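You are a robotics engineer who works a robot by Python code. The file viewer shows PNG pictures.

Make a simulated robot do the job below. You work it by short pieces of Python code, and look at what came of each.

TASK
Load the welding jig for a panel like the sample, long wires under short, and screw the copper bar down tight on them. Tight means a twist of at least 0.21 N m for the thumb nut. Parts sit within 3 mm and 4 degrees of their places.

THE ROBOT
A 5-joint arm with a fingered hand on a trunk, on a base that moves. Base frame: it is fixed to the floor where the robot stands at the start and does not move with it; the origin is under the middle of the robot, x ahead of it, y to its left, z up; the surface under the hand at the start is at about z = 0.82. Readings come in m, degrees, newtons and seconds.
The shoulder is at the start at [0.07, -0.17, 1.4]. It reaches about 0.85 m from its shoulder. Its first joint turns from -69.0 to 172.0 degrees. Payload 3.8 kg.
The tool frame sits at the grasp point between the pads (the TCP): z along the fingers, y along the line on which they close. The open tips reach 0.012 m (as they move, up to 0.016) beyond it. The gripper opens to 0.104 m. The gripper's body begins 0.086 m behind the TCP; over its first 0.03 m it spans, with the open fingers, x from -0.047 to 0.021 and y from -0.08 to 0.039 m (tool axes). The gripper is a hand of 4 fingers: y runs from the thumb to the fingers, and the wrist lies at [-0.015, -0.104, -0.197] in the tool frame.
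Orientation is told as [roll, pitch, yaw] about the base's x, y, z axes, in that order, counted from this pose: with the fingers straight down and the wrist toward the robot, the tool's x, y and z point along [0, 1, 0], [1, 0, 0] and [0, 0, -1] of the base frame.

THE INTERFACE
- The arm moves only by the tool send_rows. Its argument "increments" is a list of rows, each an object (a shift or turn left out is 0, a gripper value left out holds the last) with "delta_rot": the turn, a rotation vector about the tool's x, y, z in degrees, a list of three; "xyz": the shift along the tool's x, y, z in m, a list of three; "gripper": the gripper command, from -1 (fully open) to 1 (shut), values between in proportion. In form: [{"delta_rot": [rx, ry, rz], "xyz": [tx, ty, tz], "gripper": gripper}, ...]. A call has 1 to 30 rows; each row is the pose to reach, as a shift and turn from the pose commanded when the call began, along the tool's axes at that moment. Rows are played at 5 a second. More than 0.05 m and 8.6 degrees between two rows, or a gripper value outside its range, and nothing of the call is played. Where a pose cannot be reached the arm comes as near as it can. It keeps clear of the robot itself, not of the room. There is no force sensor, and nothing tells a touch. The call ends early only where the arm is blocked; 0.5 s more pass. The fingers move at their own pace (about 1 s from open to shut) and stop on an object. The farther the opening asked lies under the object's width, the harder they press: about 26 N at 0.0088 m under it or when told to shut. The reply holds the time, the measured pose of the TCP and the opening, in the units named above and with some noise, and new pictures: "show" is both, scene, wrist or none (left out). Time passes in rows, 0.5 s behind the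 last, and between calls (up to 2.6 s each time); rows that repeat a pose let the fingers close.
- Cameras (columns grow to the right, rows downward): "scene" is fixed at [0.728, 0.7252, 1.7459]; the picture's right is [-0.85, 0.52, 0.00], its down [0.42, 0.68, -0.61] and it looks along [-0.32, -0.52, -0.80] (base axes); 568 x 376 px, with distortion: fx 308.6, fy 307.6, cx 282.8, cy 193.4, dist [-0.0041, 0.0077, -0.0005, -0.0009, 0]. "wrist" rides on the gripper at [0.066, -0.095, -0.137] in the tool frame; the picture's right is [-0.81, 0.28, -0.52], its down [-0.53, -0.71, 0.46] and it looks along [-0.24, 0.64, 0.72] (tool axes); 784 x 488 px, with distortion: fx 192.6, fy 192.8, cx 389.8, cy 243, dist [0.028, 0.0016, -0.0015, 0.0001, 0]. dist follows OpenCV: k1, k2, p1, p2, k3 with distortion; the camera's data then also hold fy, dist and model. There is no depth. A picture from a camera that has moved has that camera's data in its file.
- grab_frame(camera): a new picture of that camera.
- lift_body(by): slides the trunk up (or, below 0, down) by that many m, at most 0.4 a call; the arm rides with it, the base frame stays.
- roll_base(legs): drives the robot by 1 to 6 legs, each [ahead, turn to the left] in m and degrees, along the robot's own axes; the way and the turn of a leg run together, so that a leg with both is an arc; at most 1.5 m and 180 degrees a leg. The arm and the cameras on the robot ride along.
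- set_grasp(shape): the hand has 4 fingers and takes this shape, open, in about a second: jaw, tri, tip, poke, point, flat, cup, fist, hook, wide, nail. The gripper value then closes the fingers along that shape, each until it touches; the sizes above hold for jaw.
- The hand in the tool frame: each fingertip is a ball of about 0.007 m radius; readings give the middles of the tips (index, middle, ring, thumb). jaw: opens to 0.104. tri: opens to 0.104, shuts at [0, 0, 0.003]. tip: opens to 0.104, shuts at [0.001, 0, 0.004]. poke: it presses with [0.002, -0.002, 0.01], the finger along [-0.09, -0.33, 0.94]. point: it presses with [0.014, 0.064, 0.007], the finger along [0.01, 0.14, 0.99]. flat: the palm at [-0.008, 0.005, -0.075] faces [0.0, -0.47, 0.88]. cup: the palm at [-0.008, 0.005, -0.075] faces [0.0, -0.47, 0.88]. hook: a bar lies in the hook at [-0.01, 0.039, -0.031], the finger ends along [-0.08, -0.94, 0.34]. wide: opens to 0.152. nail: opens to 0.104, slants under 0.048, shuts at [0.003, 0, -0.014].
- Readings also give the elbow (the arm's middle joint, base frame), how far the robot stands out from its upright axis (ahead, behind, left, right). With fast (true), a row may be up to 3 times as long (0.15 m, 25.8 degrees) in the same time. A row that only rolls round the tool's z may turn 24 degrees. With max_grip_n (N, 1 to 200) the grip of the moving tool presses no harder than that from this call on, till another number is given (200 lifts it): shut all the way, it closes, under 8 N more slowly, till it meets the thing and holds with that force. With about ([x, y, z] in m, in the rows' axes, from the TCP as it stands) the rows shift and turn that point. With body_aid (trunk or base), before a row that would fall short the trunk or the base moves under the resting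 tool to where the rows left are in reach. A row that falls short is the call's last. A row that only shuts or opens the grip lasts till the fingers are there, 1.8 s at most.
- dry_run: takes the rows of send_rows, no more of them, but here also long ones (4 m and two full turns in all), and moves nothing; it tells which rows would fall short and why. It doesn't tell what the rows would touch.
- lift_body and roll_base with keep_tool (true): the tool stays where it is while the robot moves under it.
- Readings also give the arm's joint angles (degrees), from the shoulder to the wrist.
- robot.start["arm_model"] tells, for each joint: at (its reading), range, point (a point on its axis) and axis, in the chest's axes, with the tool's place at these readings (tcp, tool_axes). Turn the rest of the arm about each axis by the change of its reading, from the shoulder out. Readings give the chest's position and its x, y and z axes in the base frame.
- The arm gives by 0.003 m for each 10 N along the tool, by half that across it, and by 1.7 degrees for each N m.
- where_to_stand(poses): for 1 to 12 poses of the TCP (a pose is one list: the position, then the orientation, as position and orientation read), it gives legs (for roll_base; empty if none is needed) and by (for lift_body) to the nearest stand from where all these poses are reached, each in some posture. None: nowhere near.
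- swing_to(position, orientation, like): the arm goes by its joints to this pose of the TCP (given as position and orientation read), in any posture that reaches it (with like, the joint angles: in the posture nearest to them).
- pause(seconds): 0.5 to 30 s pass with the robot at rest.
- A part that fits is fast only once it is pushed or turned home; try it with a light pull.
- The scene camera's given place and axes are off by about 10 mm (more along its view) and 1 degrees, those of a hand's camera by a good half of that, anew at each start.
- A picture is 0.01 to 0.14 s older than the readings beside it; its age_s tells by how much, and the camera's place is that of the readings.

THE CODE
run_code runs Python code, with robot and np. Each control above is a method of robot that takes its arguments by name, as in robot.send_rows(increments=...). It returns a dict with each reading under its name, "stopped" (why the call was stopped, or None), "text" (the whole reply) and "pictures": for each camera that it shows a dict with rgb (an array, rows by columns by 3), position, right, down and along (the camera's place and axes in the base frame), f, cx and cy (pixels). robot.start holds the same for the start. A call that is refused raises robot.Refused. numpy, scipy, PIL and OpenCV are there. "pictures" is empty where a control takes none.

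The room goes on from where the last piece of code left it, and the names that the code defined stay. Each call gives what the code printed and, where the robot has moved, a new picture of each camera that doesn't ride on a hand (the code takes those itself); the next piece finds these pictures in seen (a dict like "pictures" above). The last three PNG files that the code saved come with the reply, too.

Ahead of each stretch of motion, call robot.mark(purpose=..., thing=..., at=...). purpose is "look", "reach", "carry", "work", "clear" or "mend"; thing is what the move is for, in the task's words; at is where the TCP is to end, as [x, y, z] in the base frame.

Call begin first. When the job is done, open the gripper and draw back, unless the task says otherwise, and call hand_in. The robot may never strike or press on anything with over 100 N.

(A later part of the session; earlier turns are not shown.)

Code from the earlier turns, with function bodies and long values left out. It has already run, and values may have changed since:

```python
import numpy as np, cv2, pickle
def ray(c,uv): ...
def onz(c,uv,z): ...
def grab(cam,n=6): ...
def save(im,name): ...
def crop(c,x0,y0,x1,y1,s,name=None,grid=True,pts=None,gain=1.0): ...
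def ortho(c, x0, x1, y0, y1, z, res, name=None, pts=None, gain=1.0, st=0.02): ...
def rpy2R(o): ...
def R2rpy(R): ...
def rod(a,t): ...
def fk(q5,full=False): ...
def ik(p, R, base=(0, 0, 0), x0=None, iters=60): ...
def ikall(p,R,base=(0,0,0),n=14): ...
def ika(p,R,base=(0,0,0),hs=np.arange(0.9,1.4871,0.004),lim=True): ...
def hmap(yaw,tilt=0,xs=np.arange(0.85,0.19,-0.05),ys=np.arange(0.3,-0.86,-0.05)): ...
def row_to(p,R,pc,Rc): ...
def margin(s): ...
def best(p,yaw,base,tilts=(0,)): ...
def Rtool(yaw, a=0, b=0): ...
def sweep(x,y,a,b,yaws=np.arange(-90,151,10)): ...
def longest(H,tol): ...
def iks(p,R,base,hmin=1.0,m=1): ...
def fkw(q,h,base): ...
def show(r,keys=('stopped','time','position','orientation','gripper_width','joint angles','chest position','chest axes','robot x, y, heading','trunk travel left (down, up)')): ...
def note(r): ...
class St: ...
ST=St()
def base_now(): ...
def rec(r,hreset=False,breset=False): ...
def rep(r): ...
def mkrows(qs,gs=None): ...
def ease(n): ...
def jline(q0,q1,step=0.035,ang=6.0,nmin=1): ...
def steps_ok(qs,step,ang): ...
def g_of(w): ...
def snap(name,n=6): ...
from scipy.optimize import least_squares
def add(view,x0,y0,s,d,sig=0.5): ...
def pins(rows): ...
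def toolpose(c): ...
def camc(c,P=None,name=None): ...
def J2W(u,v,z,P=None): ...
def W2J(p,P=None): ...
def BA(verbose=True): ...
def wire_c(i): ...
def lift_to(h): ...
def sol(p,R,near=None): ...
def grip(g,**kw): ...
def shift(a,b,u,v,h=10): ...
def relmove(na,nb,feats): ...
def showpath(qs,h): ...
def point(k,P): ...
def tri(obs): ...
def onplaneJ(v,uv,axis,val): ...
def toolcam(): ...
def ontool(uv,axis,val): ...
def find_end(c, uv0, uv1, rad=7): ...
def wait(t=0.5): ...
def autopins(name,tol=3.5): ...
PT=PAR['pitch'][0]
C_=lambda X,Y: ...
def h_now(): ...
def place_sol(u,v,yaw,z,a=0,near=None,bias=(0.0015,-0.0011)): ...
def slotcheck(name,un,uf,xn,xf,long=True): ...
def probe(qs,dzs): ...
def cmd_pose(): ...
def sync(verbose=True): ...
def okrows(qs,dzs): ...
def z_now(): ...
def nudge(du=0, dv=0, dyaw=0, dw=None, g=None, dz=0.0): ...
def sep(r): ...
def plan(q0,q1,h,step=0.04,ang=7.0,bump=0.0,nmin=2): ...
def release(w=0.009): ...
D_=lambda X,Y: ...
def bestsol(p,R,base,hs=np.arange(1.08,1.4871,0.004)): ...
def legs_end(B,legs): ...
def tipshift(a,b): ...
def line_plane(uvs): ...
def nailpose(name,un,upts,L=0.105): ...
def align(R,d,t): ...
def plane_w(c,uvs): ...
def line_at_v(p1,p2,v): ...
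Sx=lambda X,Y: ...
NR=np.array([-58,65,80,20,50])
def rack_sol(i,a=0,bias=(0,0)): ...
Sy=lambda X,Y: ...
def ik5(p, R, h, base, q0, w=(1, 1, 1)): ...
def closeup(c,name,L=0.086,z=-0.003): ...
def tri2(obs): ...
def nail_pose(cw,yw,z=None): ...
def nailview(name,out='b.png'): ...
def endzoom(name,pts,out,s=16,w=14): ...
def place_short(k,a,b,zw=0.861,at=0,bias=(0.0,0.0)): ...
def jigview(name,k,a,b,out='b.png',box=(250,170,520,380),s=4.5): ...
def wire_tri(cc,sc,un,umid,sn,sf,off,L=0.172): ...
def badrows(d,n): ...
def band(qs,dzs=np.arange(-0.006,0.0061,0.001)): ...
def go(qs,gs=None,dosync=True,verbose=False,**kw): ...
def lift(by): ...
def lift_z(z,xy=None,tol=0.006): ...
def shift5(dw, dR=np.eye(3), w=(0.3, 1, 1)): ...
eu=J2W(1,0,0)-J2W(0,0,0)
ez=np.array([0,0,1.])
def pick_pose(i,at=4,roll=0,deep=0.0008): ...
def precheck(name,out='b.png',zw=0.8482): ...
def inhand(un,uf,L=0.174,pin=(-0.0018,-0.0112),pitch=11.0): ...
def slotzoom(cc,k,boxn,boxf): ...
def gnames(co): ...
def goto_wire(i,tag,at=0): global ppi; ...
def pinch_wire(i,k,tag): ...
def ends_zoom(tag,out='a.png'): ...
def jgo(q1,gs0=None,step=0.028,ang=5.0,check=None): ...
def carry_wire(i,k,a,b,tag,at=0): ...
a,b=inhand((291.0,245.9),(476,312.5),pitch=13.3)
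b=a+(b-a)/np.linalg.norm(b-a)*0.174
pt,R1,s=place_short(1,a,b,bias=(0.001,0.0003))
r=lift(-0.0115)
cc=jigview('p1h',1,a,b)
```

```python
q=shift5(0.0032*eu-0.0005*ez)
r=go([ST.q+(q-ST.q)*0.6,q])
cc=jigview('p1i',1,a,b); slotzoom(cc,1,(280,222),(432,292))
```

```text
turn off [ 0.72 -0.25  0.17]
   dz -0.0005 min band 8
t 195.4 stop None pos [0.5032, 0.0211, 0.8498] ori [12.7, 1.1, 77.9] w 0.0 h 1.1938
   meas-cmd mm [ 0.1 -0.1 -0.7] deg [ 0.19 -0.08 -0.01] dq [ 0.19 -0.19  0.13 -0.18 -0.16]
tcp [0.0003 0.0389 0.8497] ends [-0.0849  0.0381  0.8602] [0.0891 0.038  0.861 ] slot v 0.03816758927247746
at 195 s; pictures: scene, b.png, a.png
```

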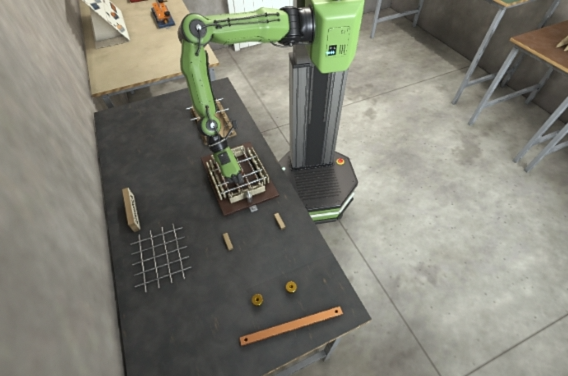

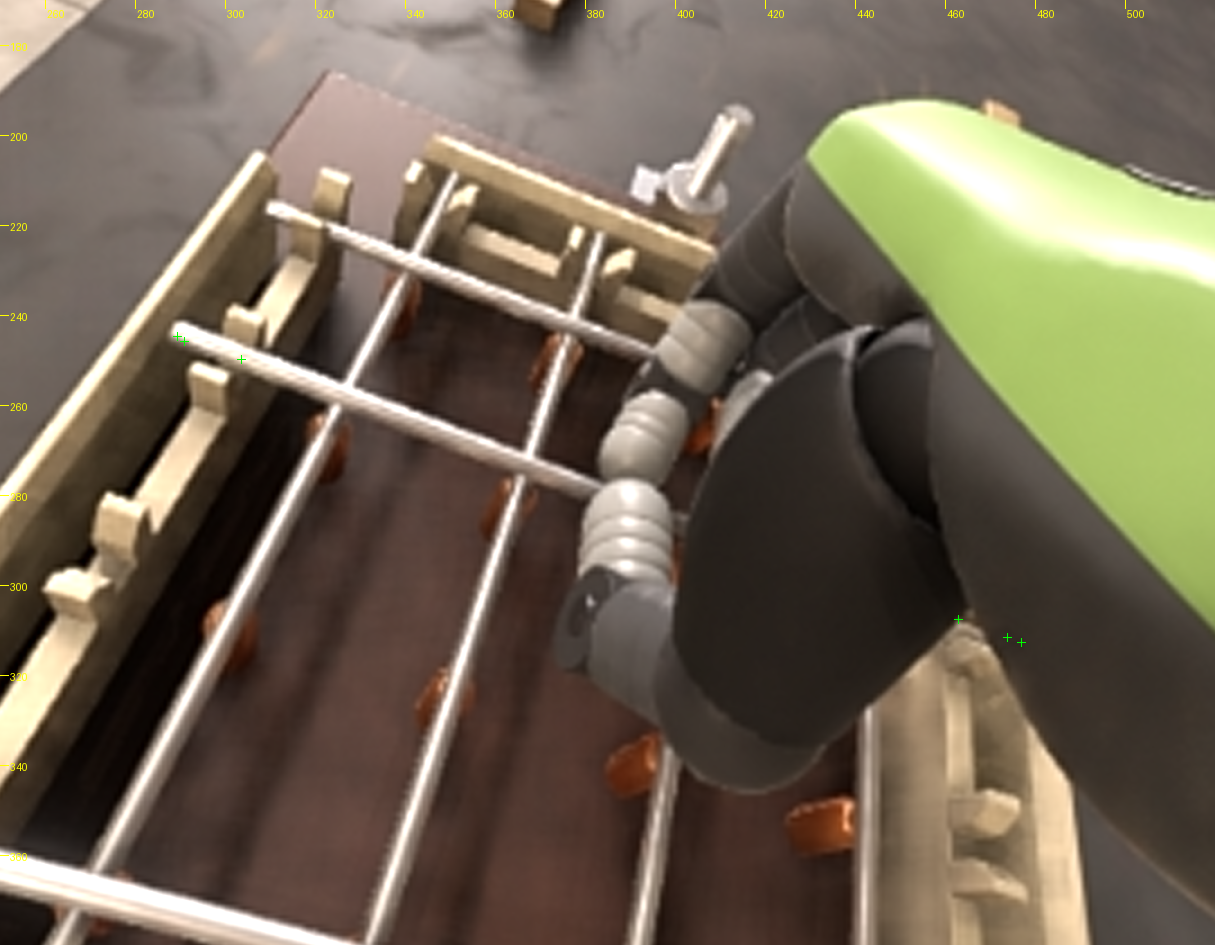

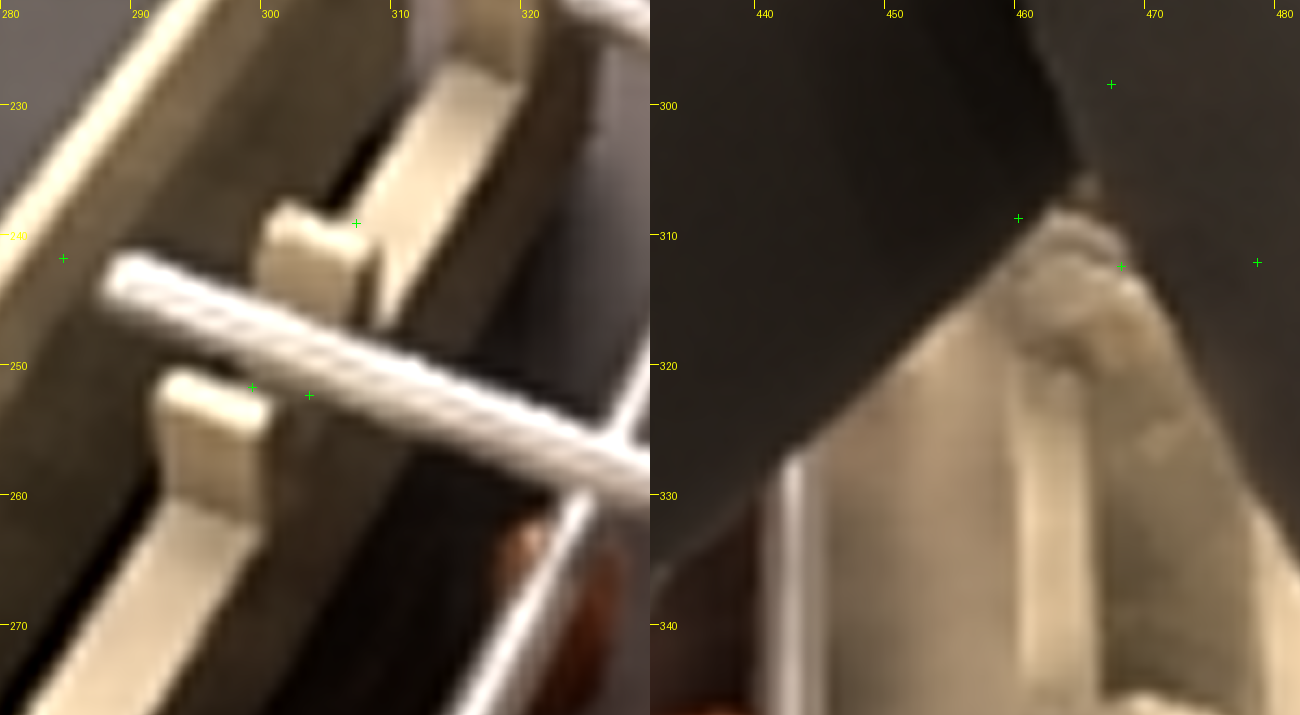

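```python
robot.mark(purpose='clear',thing='short wire 4',at=list(map(float,J2W(0,PT,0.9))))
r=grip(g_of(0.010))
cc=jigview('p1j',1,a,b); slotzoom(cc,1,(280,222),(432,292))
```

```text
t 196.7 stop None pos [0.5035, 0.0214, 0.8497] ori [12.7, 1.1, 77.9] w 0.0103 h 1.1938
   meas-cmd mm [ 0.4  0.2 -0.9] deg [ 0.19 -0.08 -0.01] dq [ 0.09 -0.09  0.13 -0.18 -0.06]
   tips [[0.0035, 0.0128, -0.0131], [-0.0082, -0.0052, -0.0501], [-0.025, -0.0073, -0.056], [0.0036, -0.0134, -0.015]]
tcp [0.0005 0.0393 0.8496] ends [-0.0846  0.0385  0.8601] [0.0894 0.0384 0.8609] slot v 0.03816758927247746
at 197 s; pictures: scene, b.png, a.png
```

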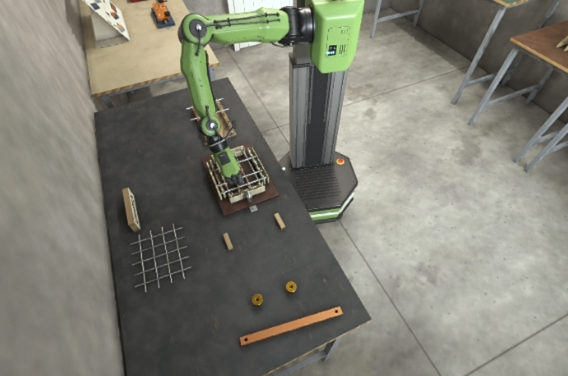

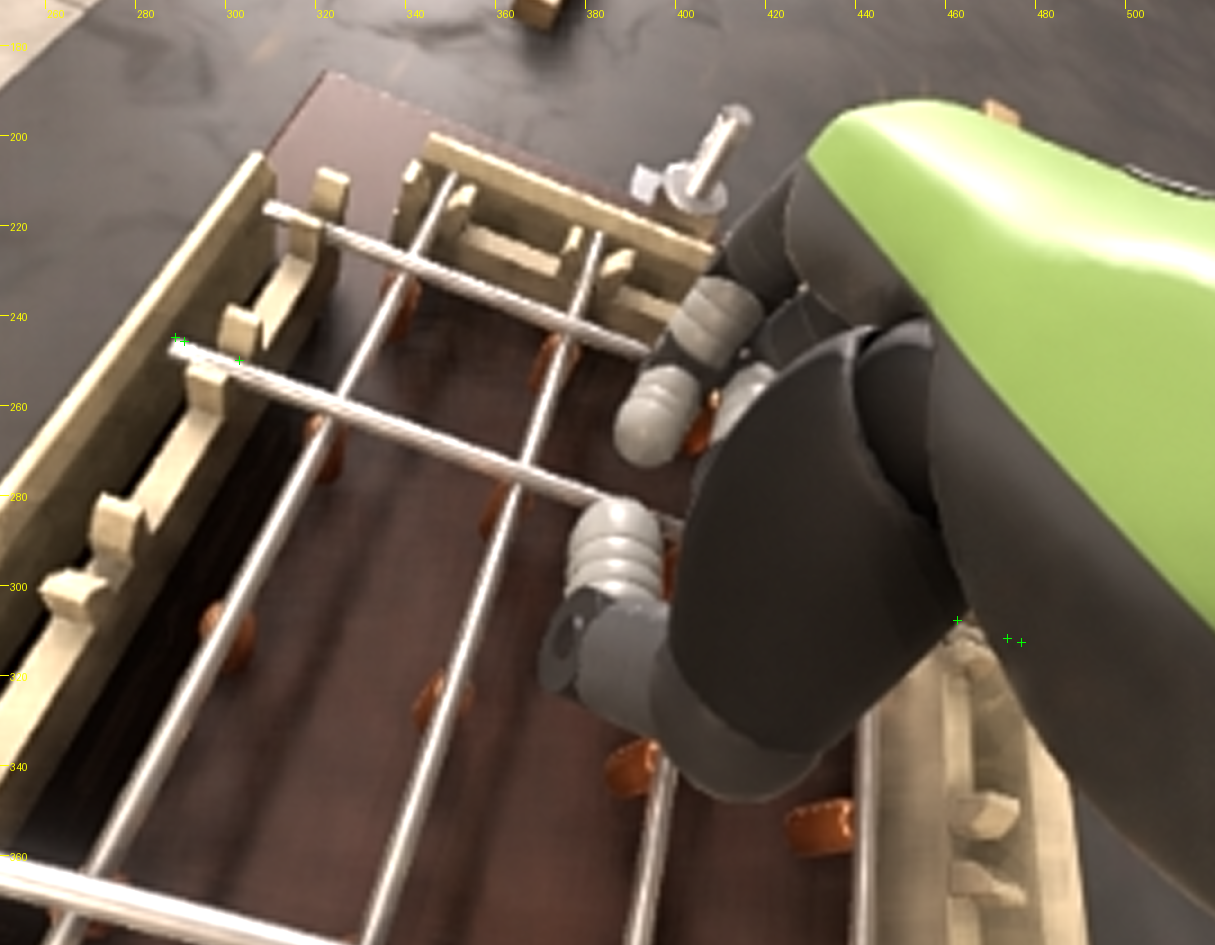

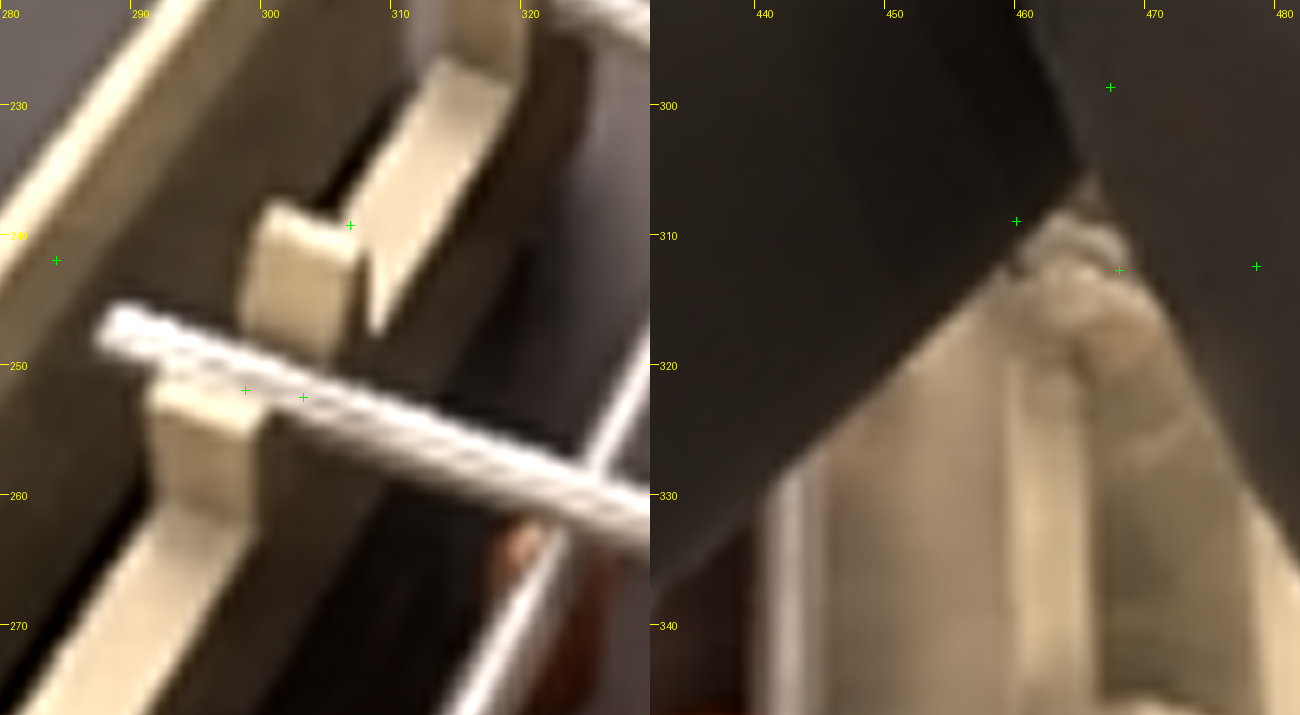

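```python
def mj(n): 
    t=np.arange(1,n+1)/(n+0.6); s_=10*t**3-15*t**4+6*t**5; s_=0.75*s_+0.25*(3*t**2-2*t**3); return s_/s_[-1]
def jline(q0,q1,step=0.035,ang=6.0,nmin=1):
    for n in range(nmin,31):
        qs=[q0+(q1-q0)*u for u in mj(n)]
        if steps_ok([q0]+qs,step,ang): return qs
    if steps_ok([q0]+qs,0.048,8.4): return qs
    raise RuntimeError('too long')
def jgo(q1,gs0=None,step=0.036,ang=6.0,check=None):
    for attempt in range(3):
        qs=jline(ST.q,q1,step=step,ang=ang,nmin=2); print('   rows',len(qs))
        if check: check([fkw(q,h_now(),base_now())[0] for q in qs])
        try: return go(qs,None if gs0 is None else [gs0]+[None]*(len(qs)-1))
        except RuntimeError as e:
            print(e)
            if 'FELL SHORT/STOPPED: None' not in str(e): raise
    raise RuntimeError('gave up')
def goto_wire(i,tag,at=0):
    global ppi
    ppi,Rp=pick_pose(i,at); s=sol(ppi,Rp,NR); print(s)
    robot.mark(purpose='reach',thing='short wire %d'%i,at=list(map(float,ppi)))
    lift(s[5]+0.027-h_now())
    c=snap(tag+'a'); crop(camc(c),230,200,520,440,4,'a.png',gain=1.1)
    def chk(zs): assert min(z[2] for z in zs)>0.857 and all(z[2]>0.90 for z in zs if z[1]>-0.2),zs
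    r=jgo(s[:5],g_of(0.012),check=chk)
    cc=precheck(tag+'b'); print(cc['tool'][0]-ppi)
goto_wire(6,'p2')
```

```text
[-60.8495  56.1894  66.4345  35.4695  42.2824   1.406 ]
t 200.0 stop None pos [0.503, 0.0218, 1.0905] ori [12.7, 1.1, 77.9] w 0.0102 h 1.4324
   meas-cmd mm [-0.1  0.6 -0.5] deg [ 0.19 -0.08 -0.01] dq [ 0.09 -0.19  0.13 -0.28 -0.16]
   rows 25
   sync mm [-1.  -2.4  0.6] [-0.23  0.01  0.07]
t 203.4 stop None pos [0.5291, -0.2165, 0.9365] ori [5.6, -1.9, 81.9] w 0.0112 h 1.4324
   meas-cmd mm [ 0.4 -0.  -1.5] deg [ 0.04  0.03 -0.08] dq [0. 0. 0. 0. 0.]
FELL SHORT/STOPPED: None out of reach, approached as far as the arm can: row 15 (row 15: the arm can't take that pose from this posture; short by 0.012 m and 0.0 degrees)
   rows 10
   dz 0.0003 min band 7
t 205.8 stop None pos [0.4523, -0.3878, 0.8618] ori [0.1, 0.0, 84.0] w 0.0112 h 1.4324
   meas-cmd mm [-1.6 -1.5 -1.7] deg [0.01 0.1  0.15] dq [-0.15 -0.09  0.07  0.03 -0.08]
[-0.0014 -0.0011  0.0252]
at 206 s; pictures: scene, a.png, b.png
```

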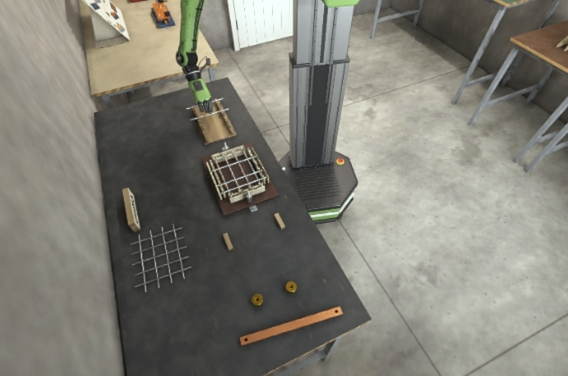

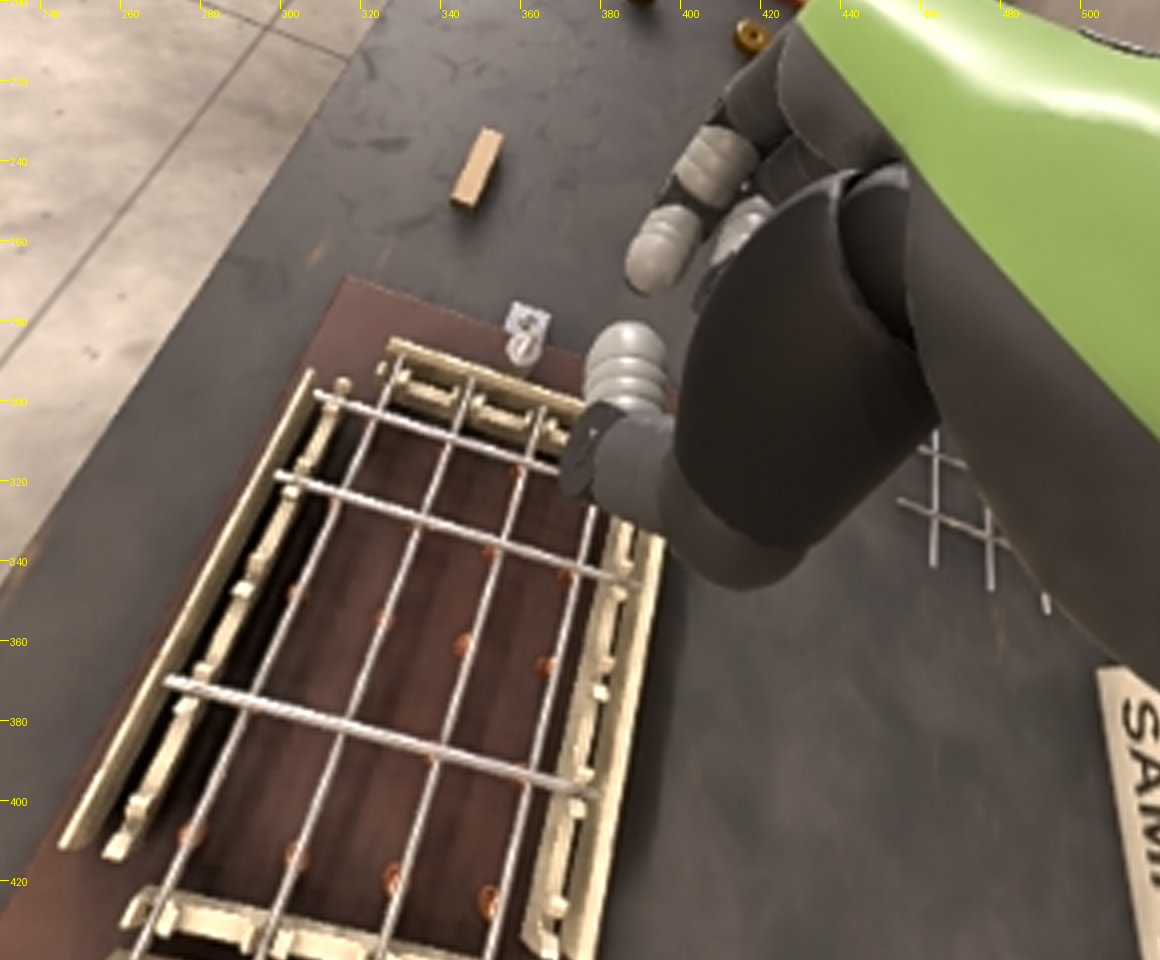

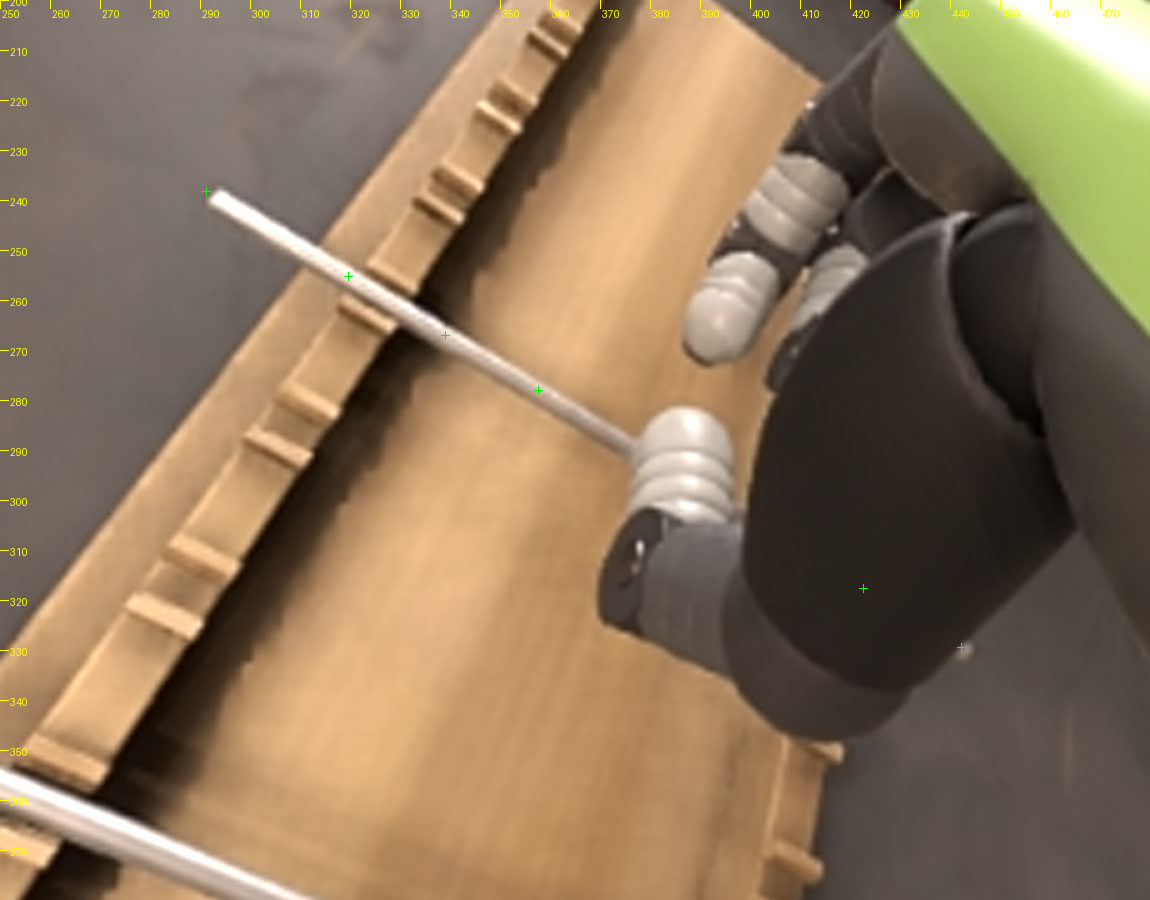

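```python
pinch_wire(6,0,'p2')
```

```text
t 206.8 stop None pos [0.453, -0.3874, 0.8386] ori [-0.3, 0.0, 83.7] w 0.0112 h 1.4093
   meas-cmd mm [-0.9 -1.1  0.5] deg [-0.03 -0.3  -0.15] dq [ 0.15 -0.39 -0.03 -0.27 -0.38]
t 207.9 stop None pos [0.453, -0.3871, 0.8382] ori [-0.2, 0.0, 83.7] w 0.0001 h 1.4093
   meas-cmd mm [-0.9 -0.8 -0.1] deg [-0.02 -0.2  -0.15] dq [ 0.15 -0.39  0.07 -0.37 -0.38]
   tips [[0.0039, 0.0049, -0.0129], [-0.0079, -0.0039, -0.0489], [-0.0244, -0.0073, -0.0573], [0.0031, -0.0088, -0.0145]]
[ 0.4529 -0.3864  0.8377]
t 209.0 stop None pos [0.4524, -0.388, 0.8797] ori [0.0, -0.1, 83.9] w 0.0001 h 1.4501
   meas-cmd mm [-1.5 -1.7 -0.2] deg [ 0.1  -0.01  0.05] dq [-0.05 -0.19  0.17 -0.17 -0.18]
[[0.0039, 0.0049, -0.0129], [-0.0078, -0.0019, -0.0563], [-0.0252, -0.0056, -0.0642], [0.0031, -0.0088, -0.0145]]
at 209 s; pictures: scene, a.png, b.png
```

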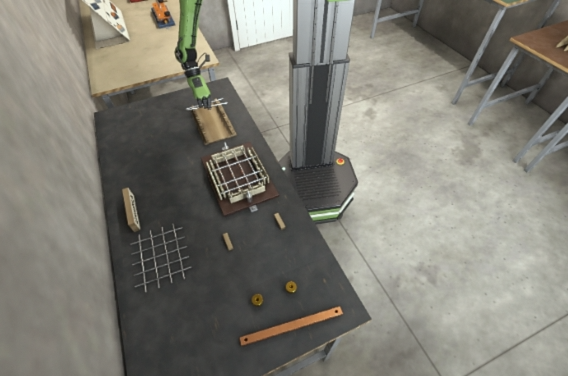

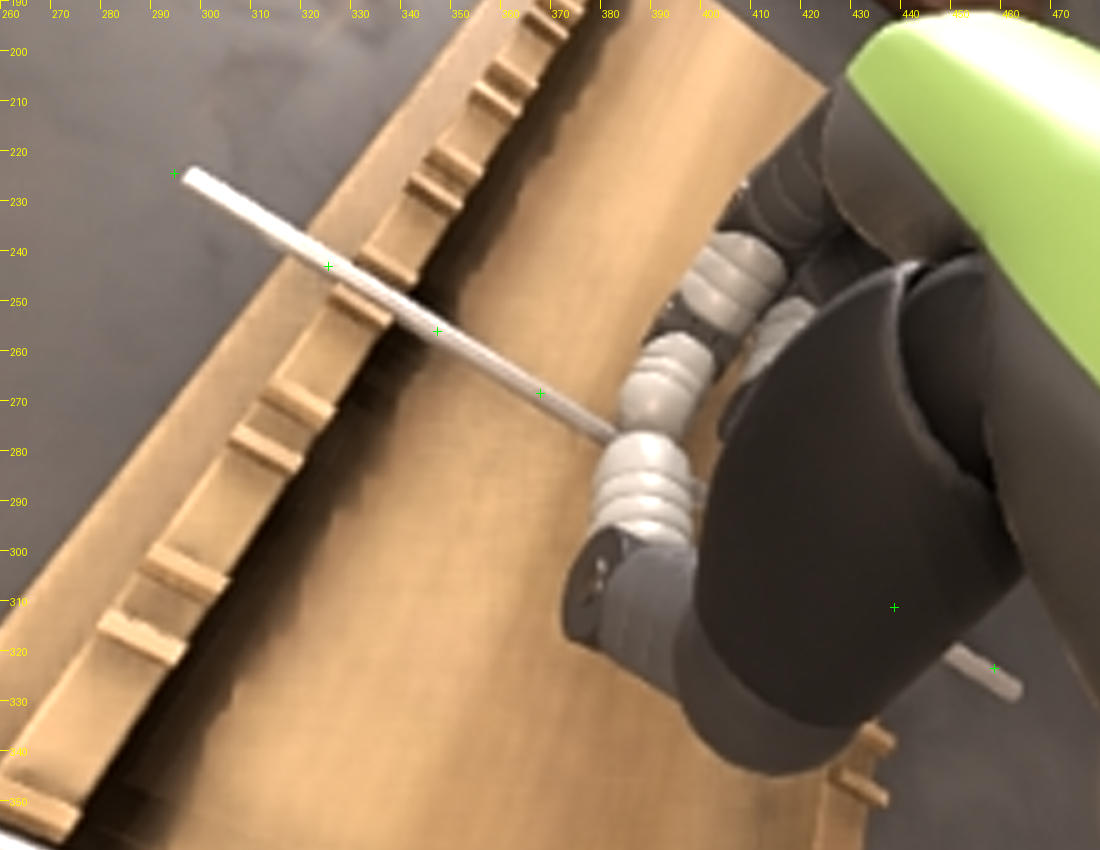

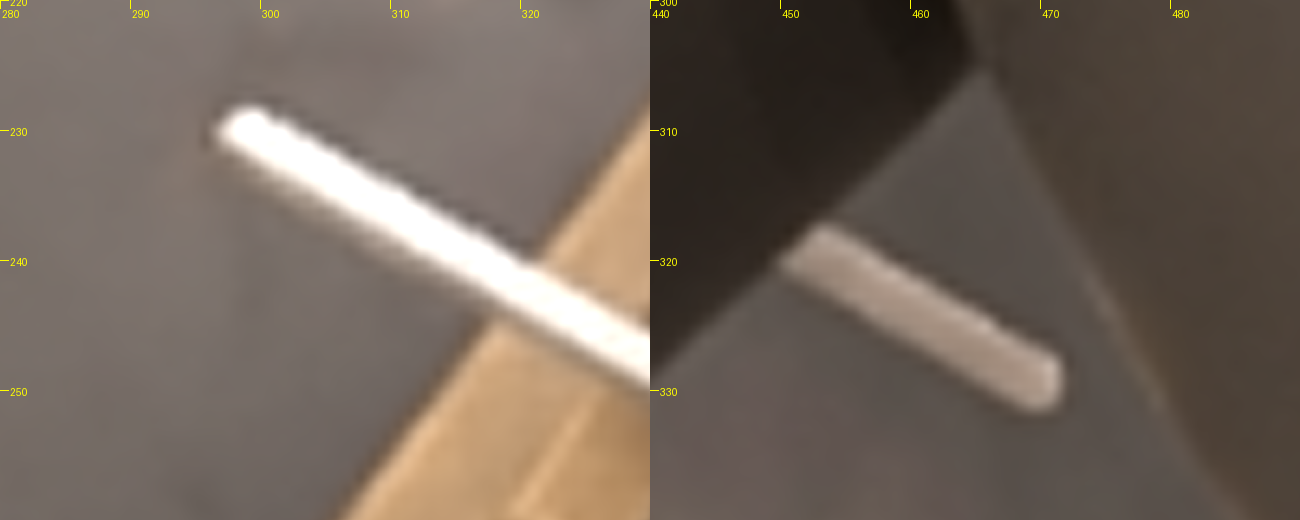

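```python
def inhand(un,uf,L=0.174,pin=(-0.0018,-0.0112),pitch=10.0,sp=3.0):
    c=toolcam(); o=c['position']; dn,df=ray(c,un)[0],ray(c,uf)[0]
    def f(t):
        a,b=o+dn*t[0],o+df*t[1]; m=a+(b-a)*(a[0]-0.0035)/(a[0]-b[0])
        return [(np.linalg.norm(a-b)-L)/0.0007,(m[1]-pin[0])/0.001,(m[2]-pin[1])/0.001,(np.degrees(np.arcsin((a[2]-b[2])/L))-pitch)/sp,((a[0]+b[0])/2-0.0018)/0.001]
    r=least_squares(f,[0.16,0.22]); a,b=o+dn*r.x[0],o+df*r.x[1]
    print('near',a,'far',b,'mid',(a+b)/2,'pitch',round(np.degrees(np.arcsin((a[2]-b[2])/L)),1),'yaw',round(np.degrees(np.arcsin((a[1]-b[1])/L)),1),np.round(r.fun,1)); return a,b
inhand((297.5,225),(463.5,327.7),pitch=0); inhand((294.2,235.6),(475.3,324.4)); inhand((297.6,230.0),(470.8,329.7))
a,b=inhand((296.5,232.0),(472.3,327.8))
def carry_wire(i,k,a,b,tag,at=0):
    pt,R1,s=place_short(k,a,b,at=at,bias=(0.0,0.0006)); print(pt,s)
    robot.mark(purpose='carry',thing='short wire %d'%i,at=list(map(float,pt)))
    def chk(zs): assert min(z[2] for z in zs)>0.872 and all(z[2]>0.92 for z in zs if z[1]>-0.19),zs
    r=jgo(s[:5],check=chk,step=0.047,ang=8); print(r['fingertips'])
    r=lift_z(pt[2]+0.018,pt); print(r['fingertips'])
    ends_zoom(tag+'e','c.png')
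    cc=jigview(tag+'f',k,a,b); slotzoom(cc,k,(280,222),(432,292)); return cc
cc=carry_wire(6,0,a,b,'p2')
```

```text
near [ 0.0884  0.001  -0.0086] far [-0.0854 -0.0045 -0.0141] mid [ 0.0015 -0.0018 -0.0114] pitch 1.8 yaw 1.8 [-0.   0.1 -0.1  0.6 -0.3]
near [ 0.0877 -0.0006  0.0053] far [-0.0832 -0.0044 -0.0292] mid [ 0.0022 -0.0025 -0.0119] pitch 11.5 yaw 1.2 [ 0.6 -0.7 -0.5  0.5  0.4]
near [0.0879 0.0033 0.0017] far [-0.0839 -0.0082 -0.0238] mid [ 0.002  -0.0024 -0.0111] pitch 8.4 yaw 3.8 [ 0.  -0.5  0.3 -0.5  0.2]
near [0.0878 0.002  0.003 ] far [-0.0838 -0.0067 -0.0256] mid [ 0.002  -0.0024 -0.0113] pitch 9.4 yaw 2.9 [ 0.1 -0.5  0.2 -0.2  0.2]
[ 0.4982 -0.0153  0.8496] [-50.461  105.7508  95.1953  13.9204  97.086    1.2243]
   rows 17
   dz -0.0012 min band 6
t 212.7 stop None pos [0.4985, -0.0177, 1.0722] ori [9.5, -0.6, 85.6] w 0.0001 h 1.4487
   meas-cmd mm [ 0.3 -2.4 -2.5] deg [ 0.37  0.03 -0.09] dq [ 0.16 -0.65  0.   -0.02 -0.49]
[[0.0039, 0.0049, -0.0129], [-0.0078, -0.0019, -0.0563], [-0.0252, -0.0056, -0.0642], [0.0031, -0.0088, -0.0145]]
t 215.6 stop None pos [0.4985, -0.0164, 0.8683] ori [9.3, -0.1, 85.7] w 0.0001 h 1.2448
   meas-cmd mm [ 0.3 -1.1 -0.6] deg [-0.15 -0.13  0.01] dq [-0.14 -0.15  0.   -0.22 -0.19]
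[[0.0039, 0.0049, -0.0129], [-0.0078, -0.0019, -0.0563], [-0.0252, -0.0056, -0.0642], [0.0031, -0.0088, -0.0145]]
tcp [0.0007 0.0013 0.8684] ends [-0.0864 -0.0011  0.8796] [ 0.0877 -0.0012  0.8801] slot v 0.0
at 216 s; pictures: scene, c.png, b.png, a.png
```

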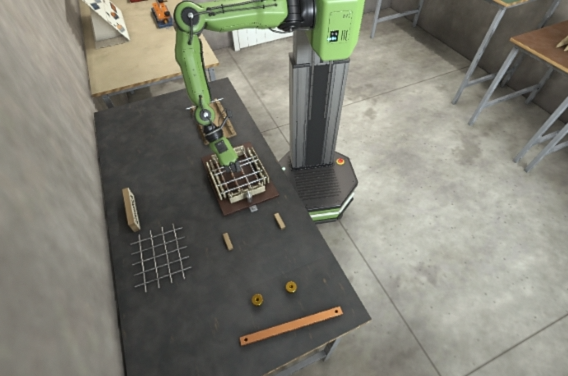

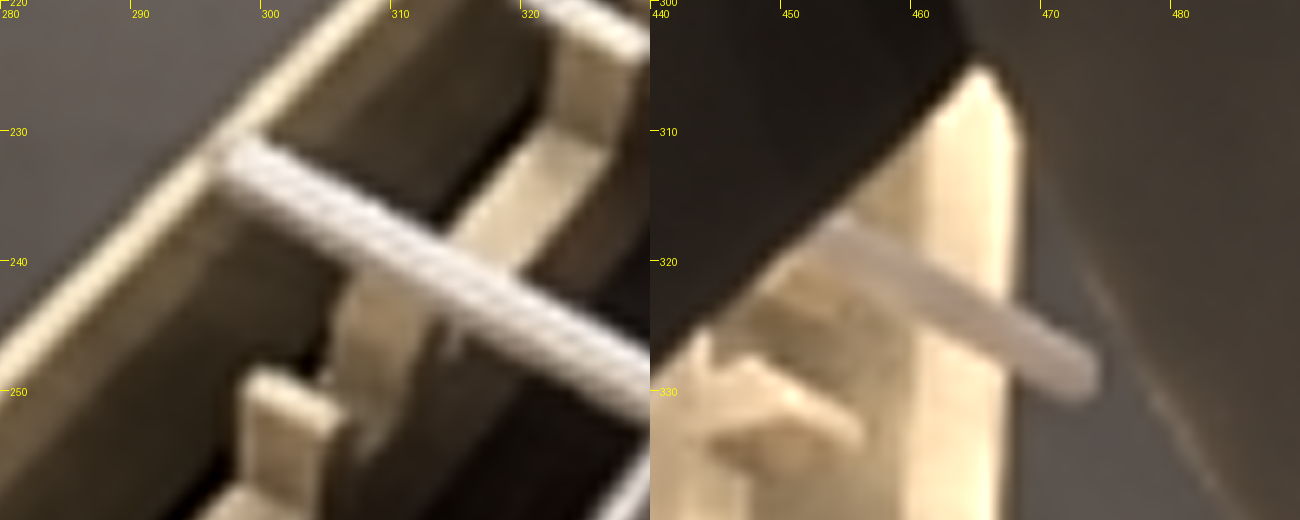

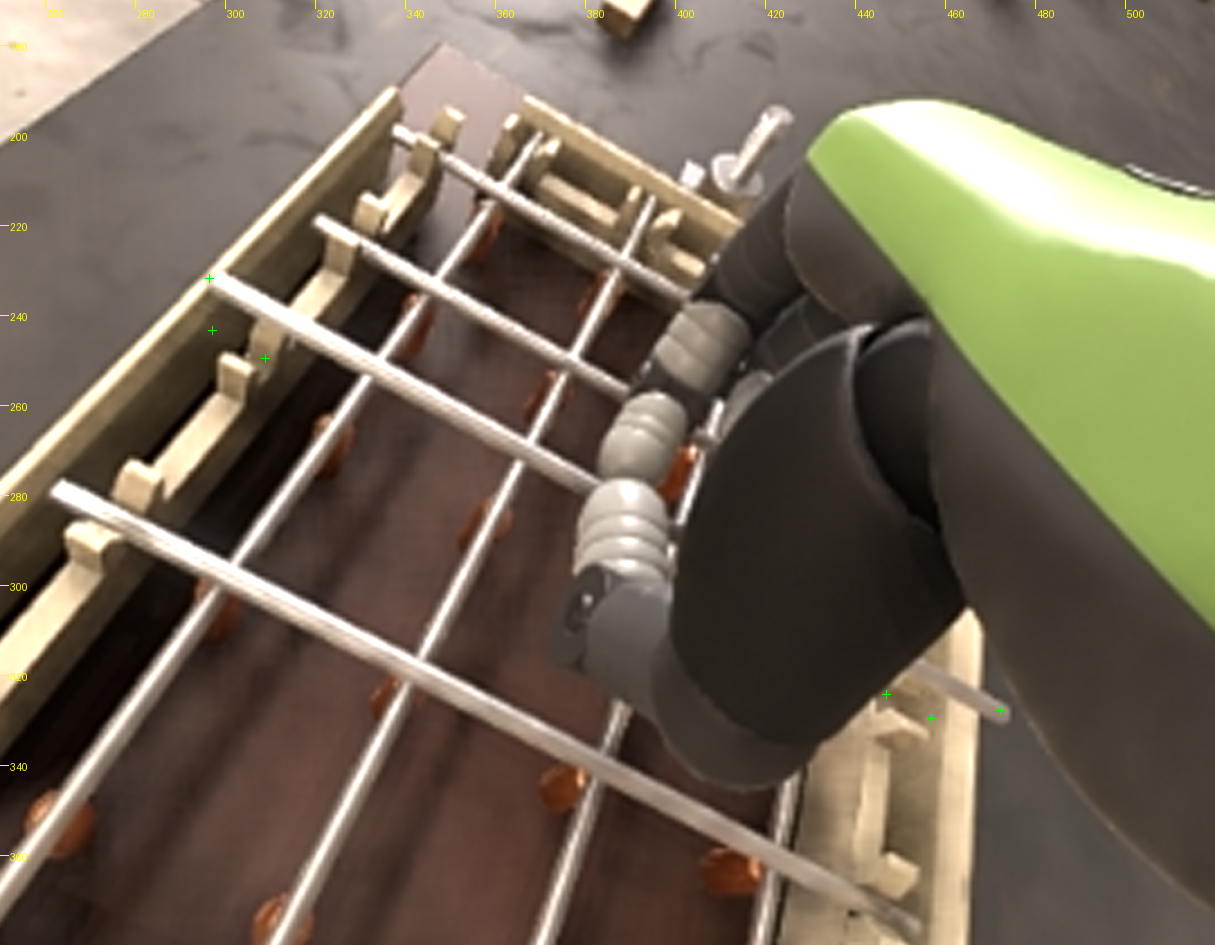

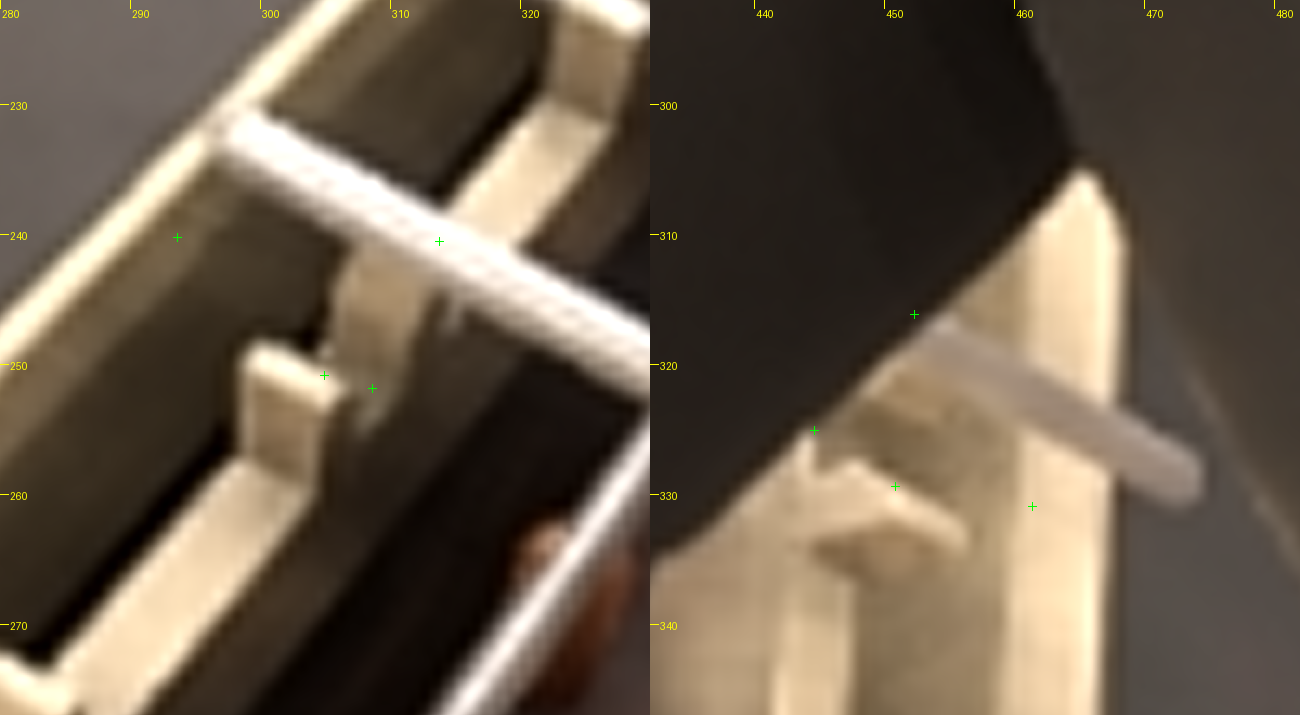

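```python
r=lift(-0.0172); print(r['fingertips'])
cc=jigview('p2g',0,a,b); slotzoom(cc,0,(280,222),(432,292))
```

```text
t 216.5 stop None pos [0.4981, -0.0166, 0.8502] ori [9.4, -0.2, 85.7] w 0.0001 h 1.2278
   meas-cmd mm [-0.1 -1.3 -1.7] deg [-0.04 -0.03  0.01] dq [-0.04 -0.25  0.1  -0.22 -0.19]
[[0.0039, 0.0049, -0.0129], [-0.0078, -0.0019, -0.0563], [-0.0252, -0.0056, -0.0642], [0.0031, -0.0088, -0.0145]]
tcp [-0.0001  0.001   0.8502] ends [-0.0872 -0.0014  0.8615] [ 0.0869 -0.0015  0.8617] slot v 0.0
at 217 s; pictures: scene, b.png, a.png
```

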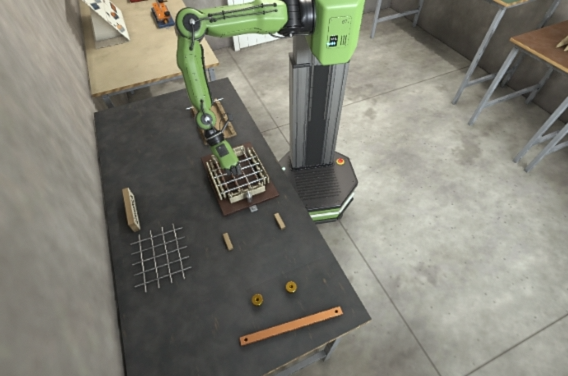

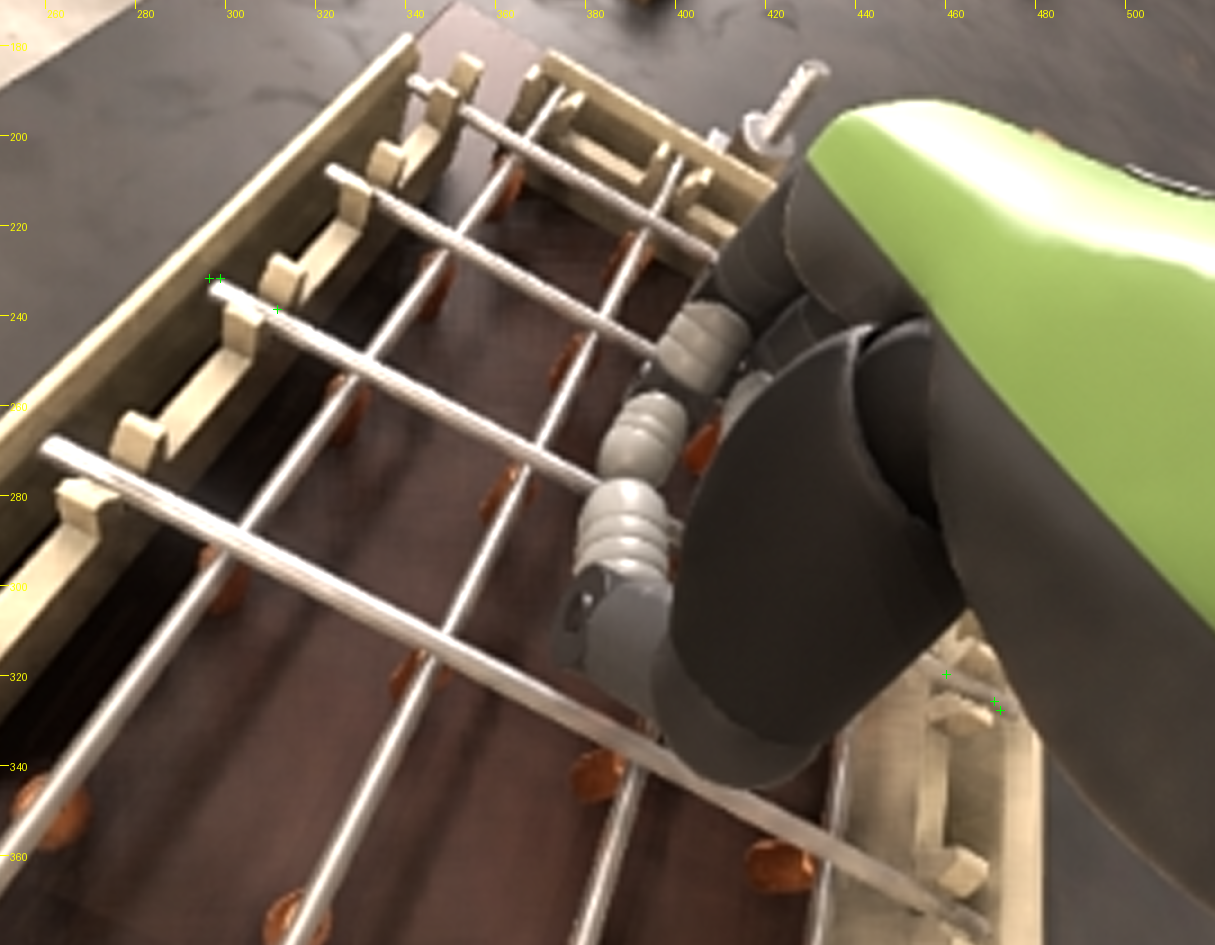

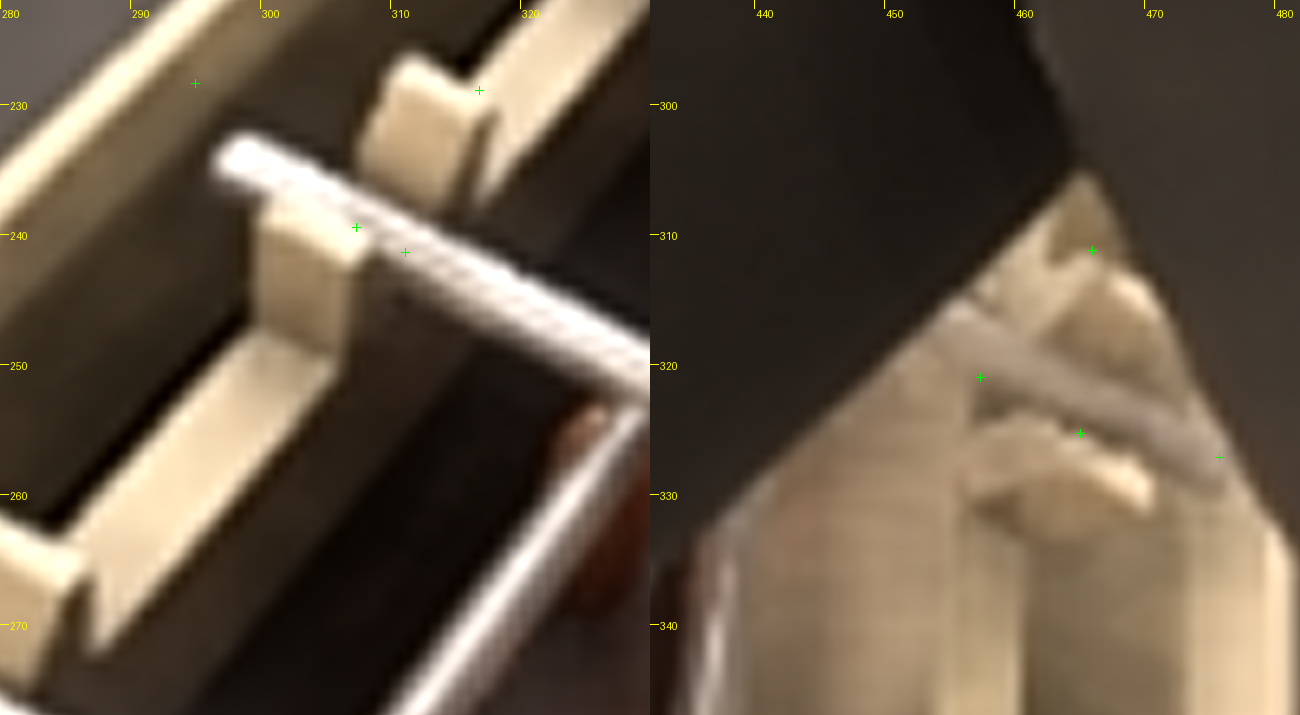

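```python
q=shift5(-0.0016*eu)
robot.mark(purpose='clear',thing='short wire 6',at=list(map(float,J2W(0,0,0.9))))
r=go([q,q,q],[None,None,g_of(0.010)])
cc=jigview('p2h',0,a,b); slotzoom(cc,0,(280,222),(432,292)); print(r['fingertips'])
```

```text
turn off [-0.24  0.11 -0.06]
   dz -0.0006 min band 7
t 218.2 stop None pos [0.4972, -0.0154, 0.8506] ori [9.4, -0.2, 85.7] w 0.0102 h 1.2278
   meas-cmd mm [ 0.6 -0.3 -1.4] deg [-0.29 -0.12 -0.02] dq [-0.21  0.25  0.02 -0.27  0.13]
tcp [-0.0012  0.0019  0.8504] ends [-0.0883 -0.0006  0.8619] [ 0.0858 -0.0005  0.8619] slot v 0.0
[[0.0033, 0.0121, -0.0133], [-0.0095, -0.0035, -0.0512], [-0.0254, -0.0066, -0.0559], [0.0031, -0.0129, -0.0148]]
at 218 s; pictures: scene, b.png, a.png
```

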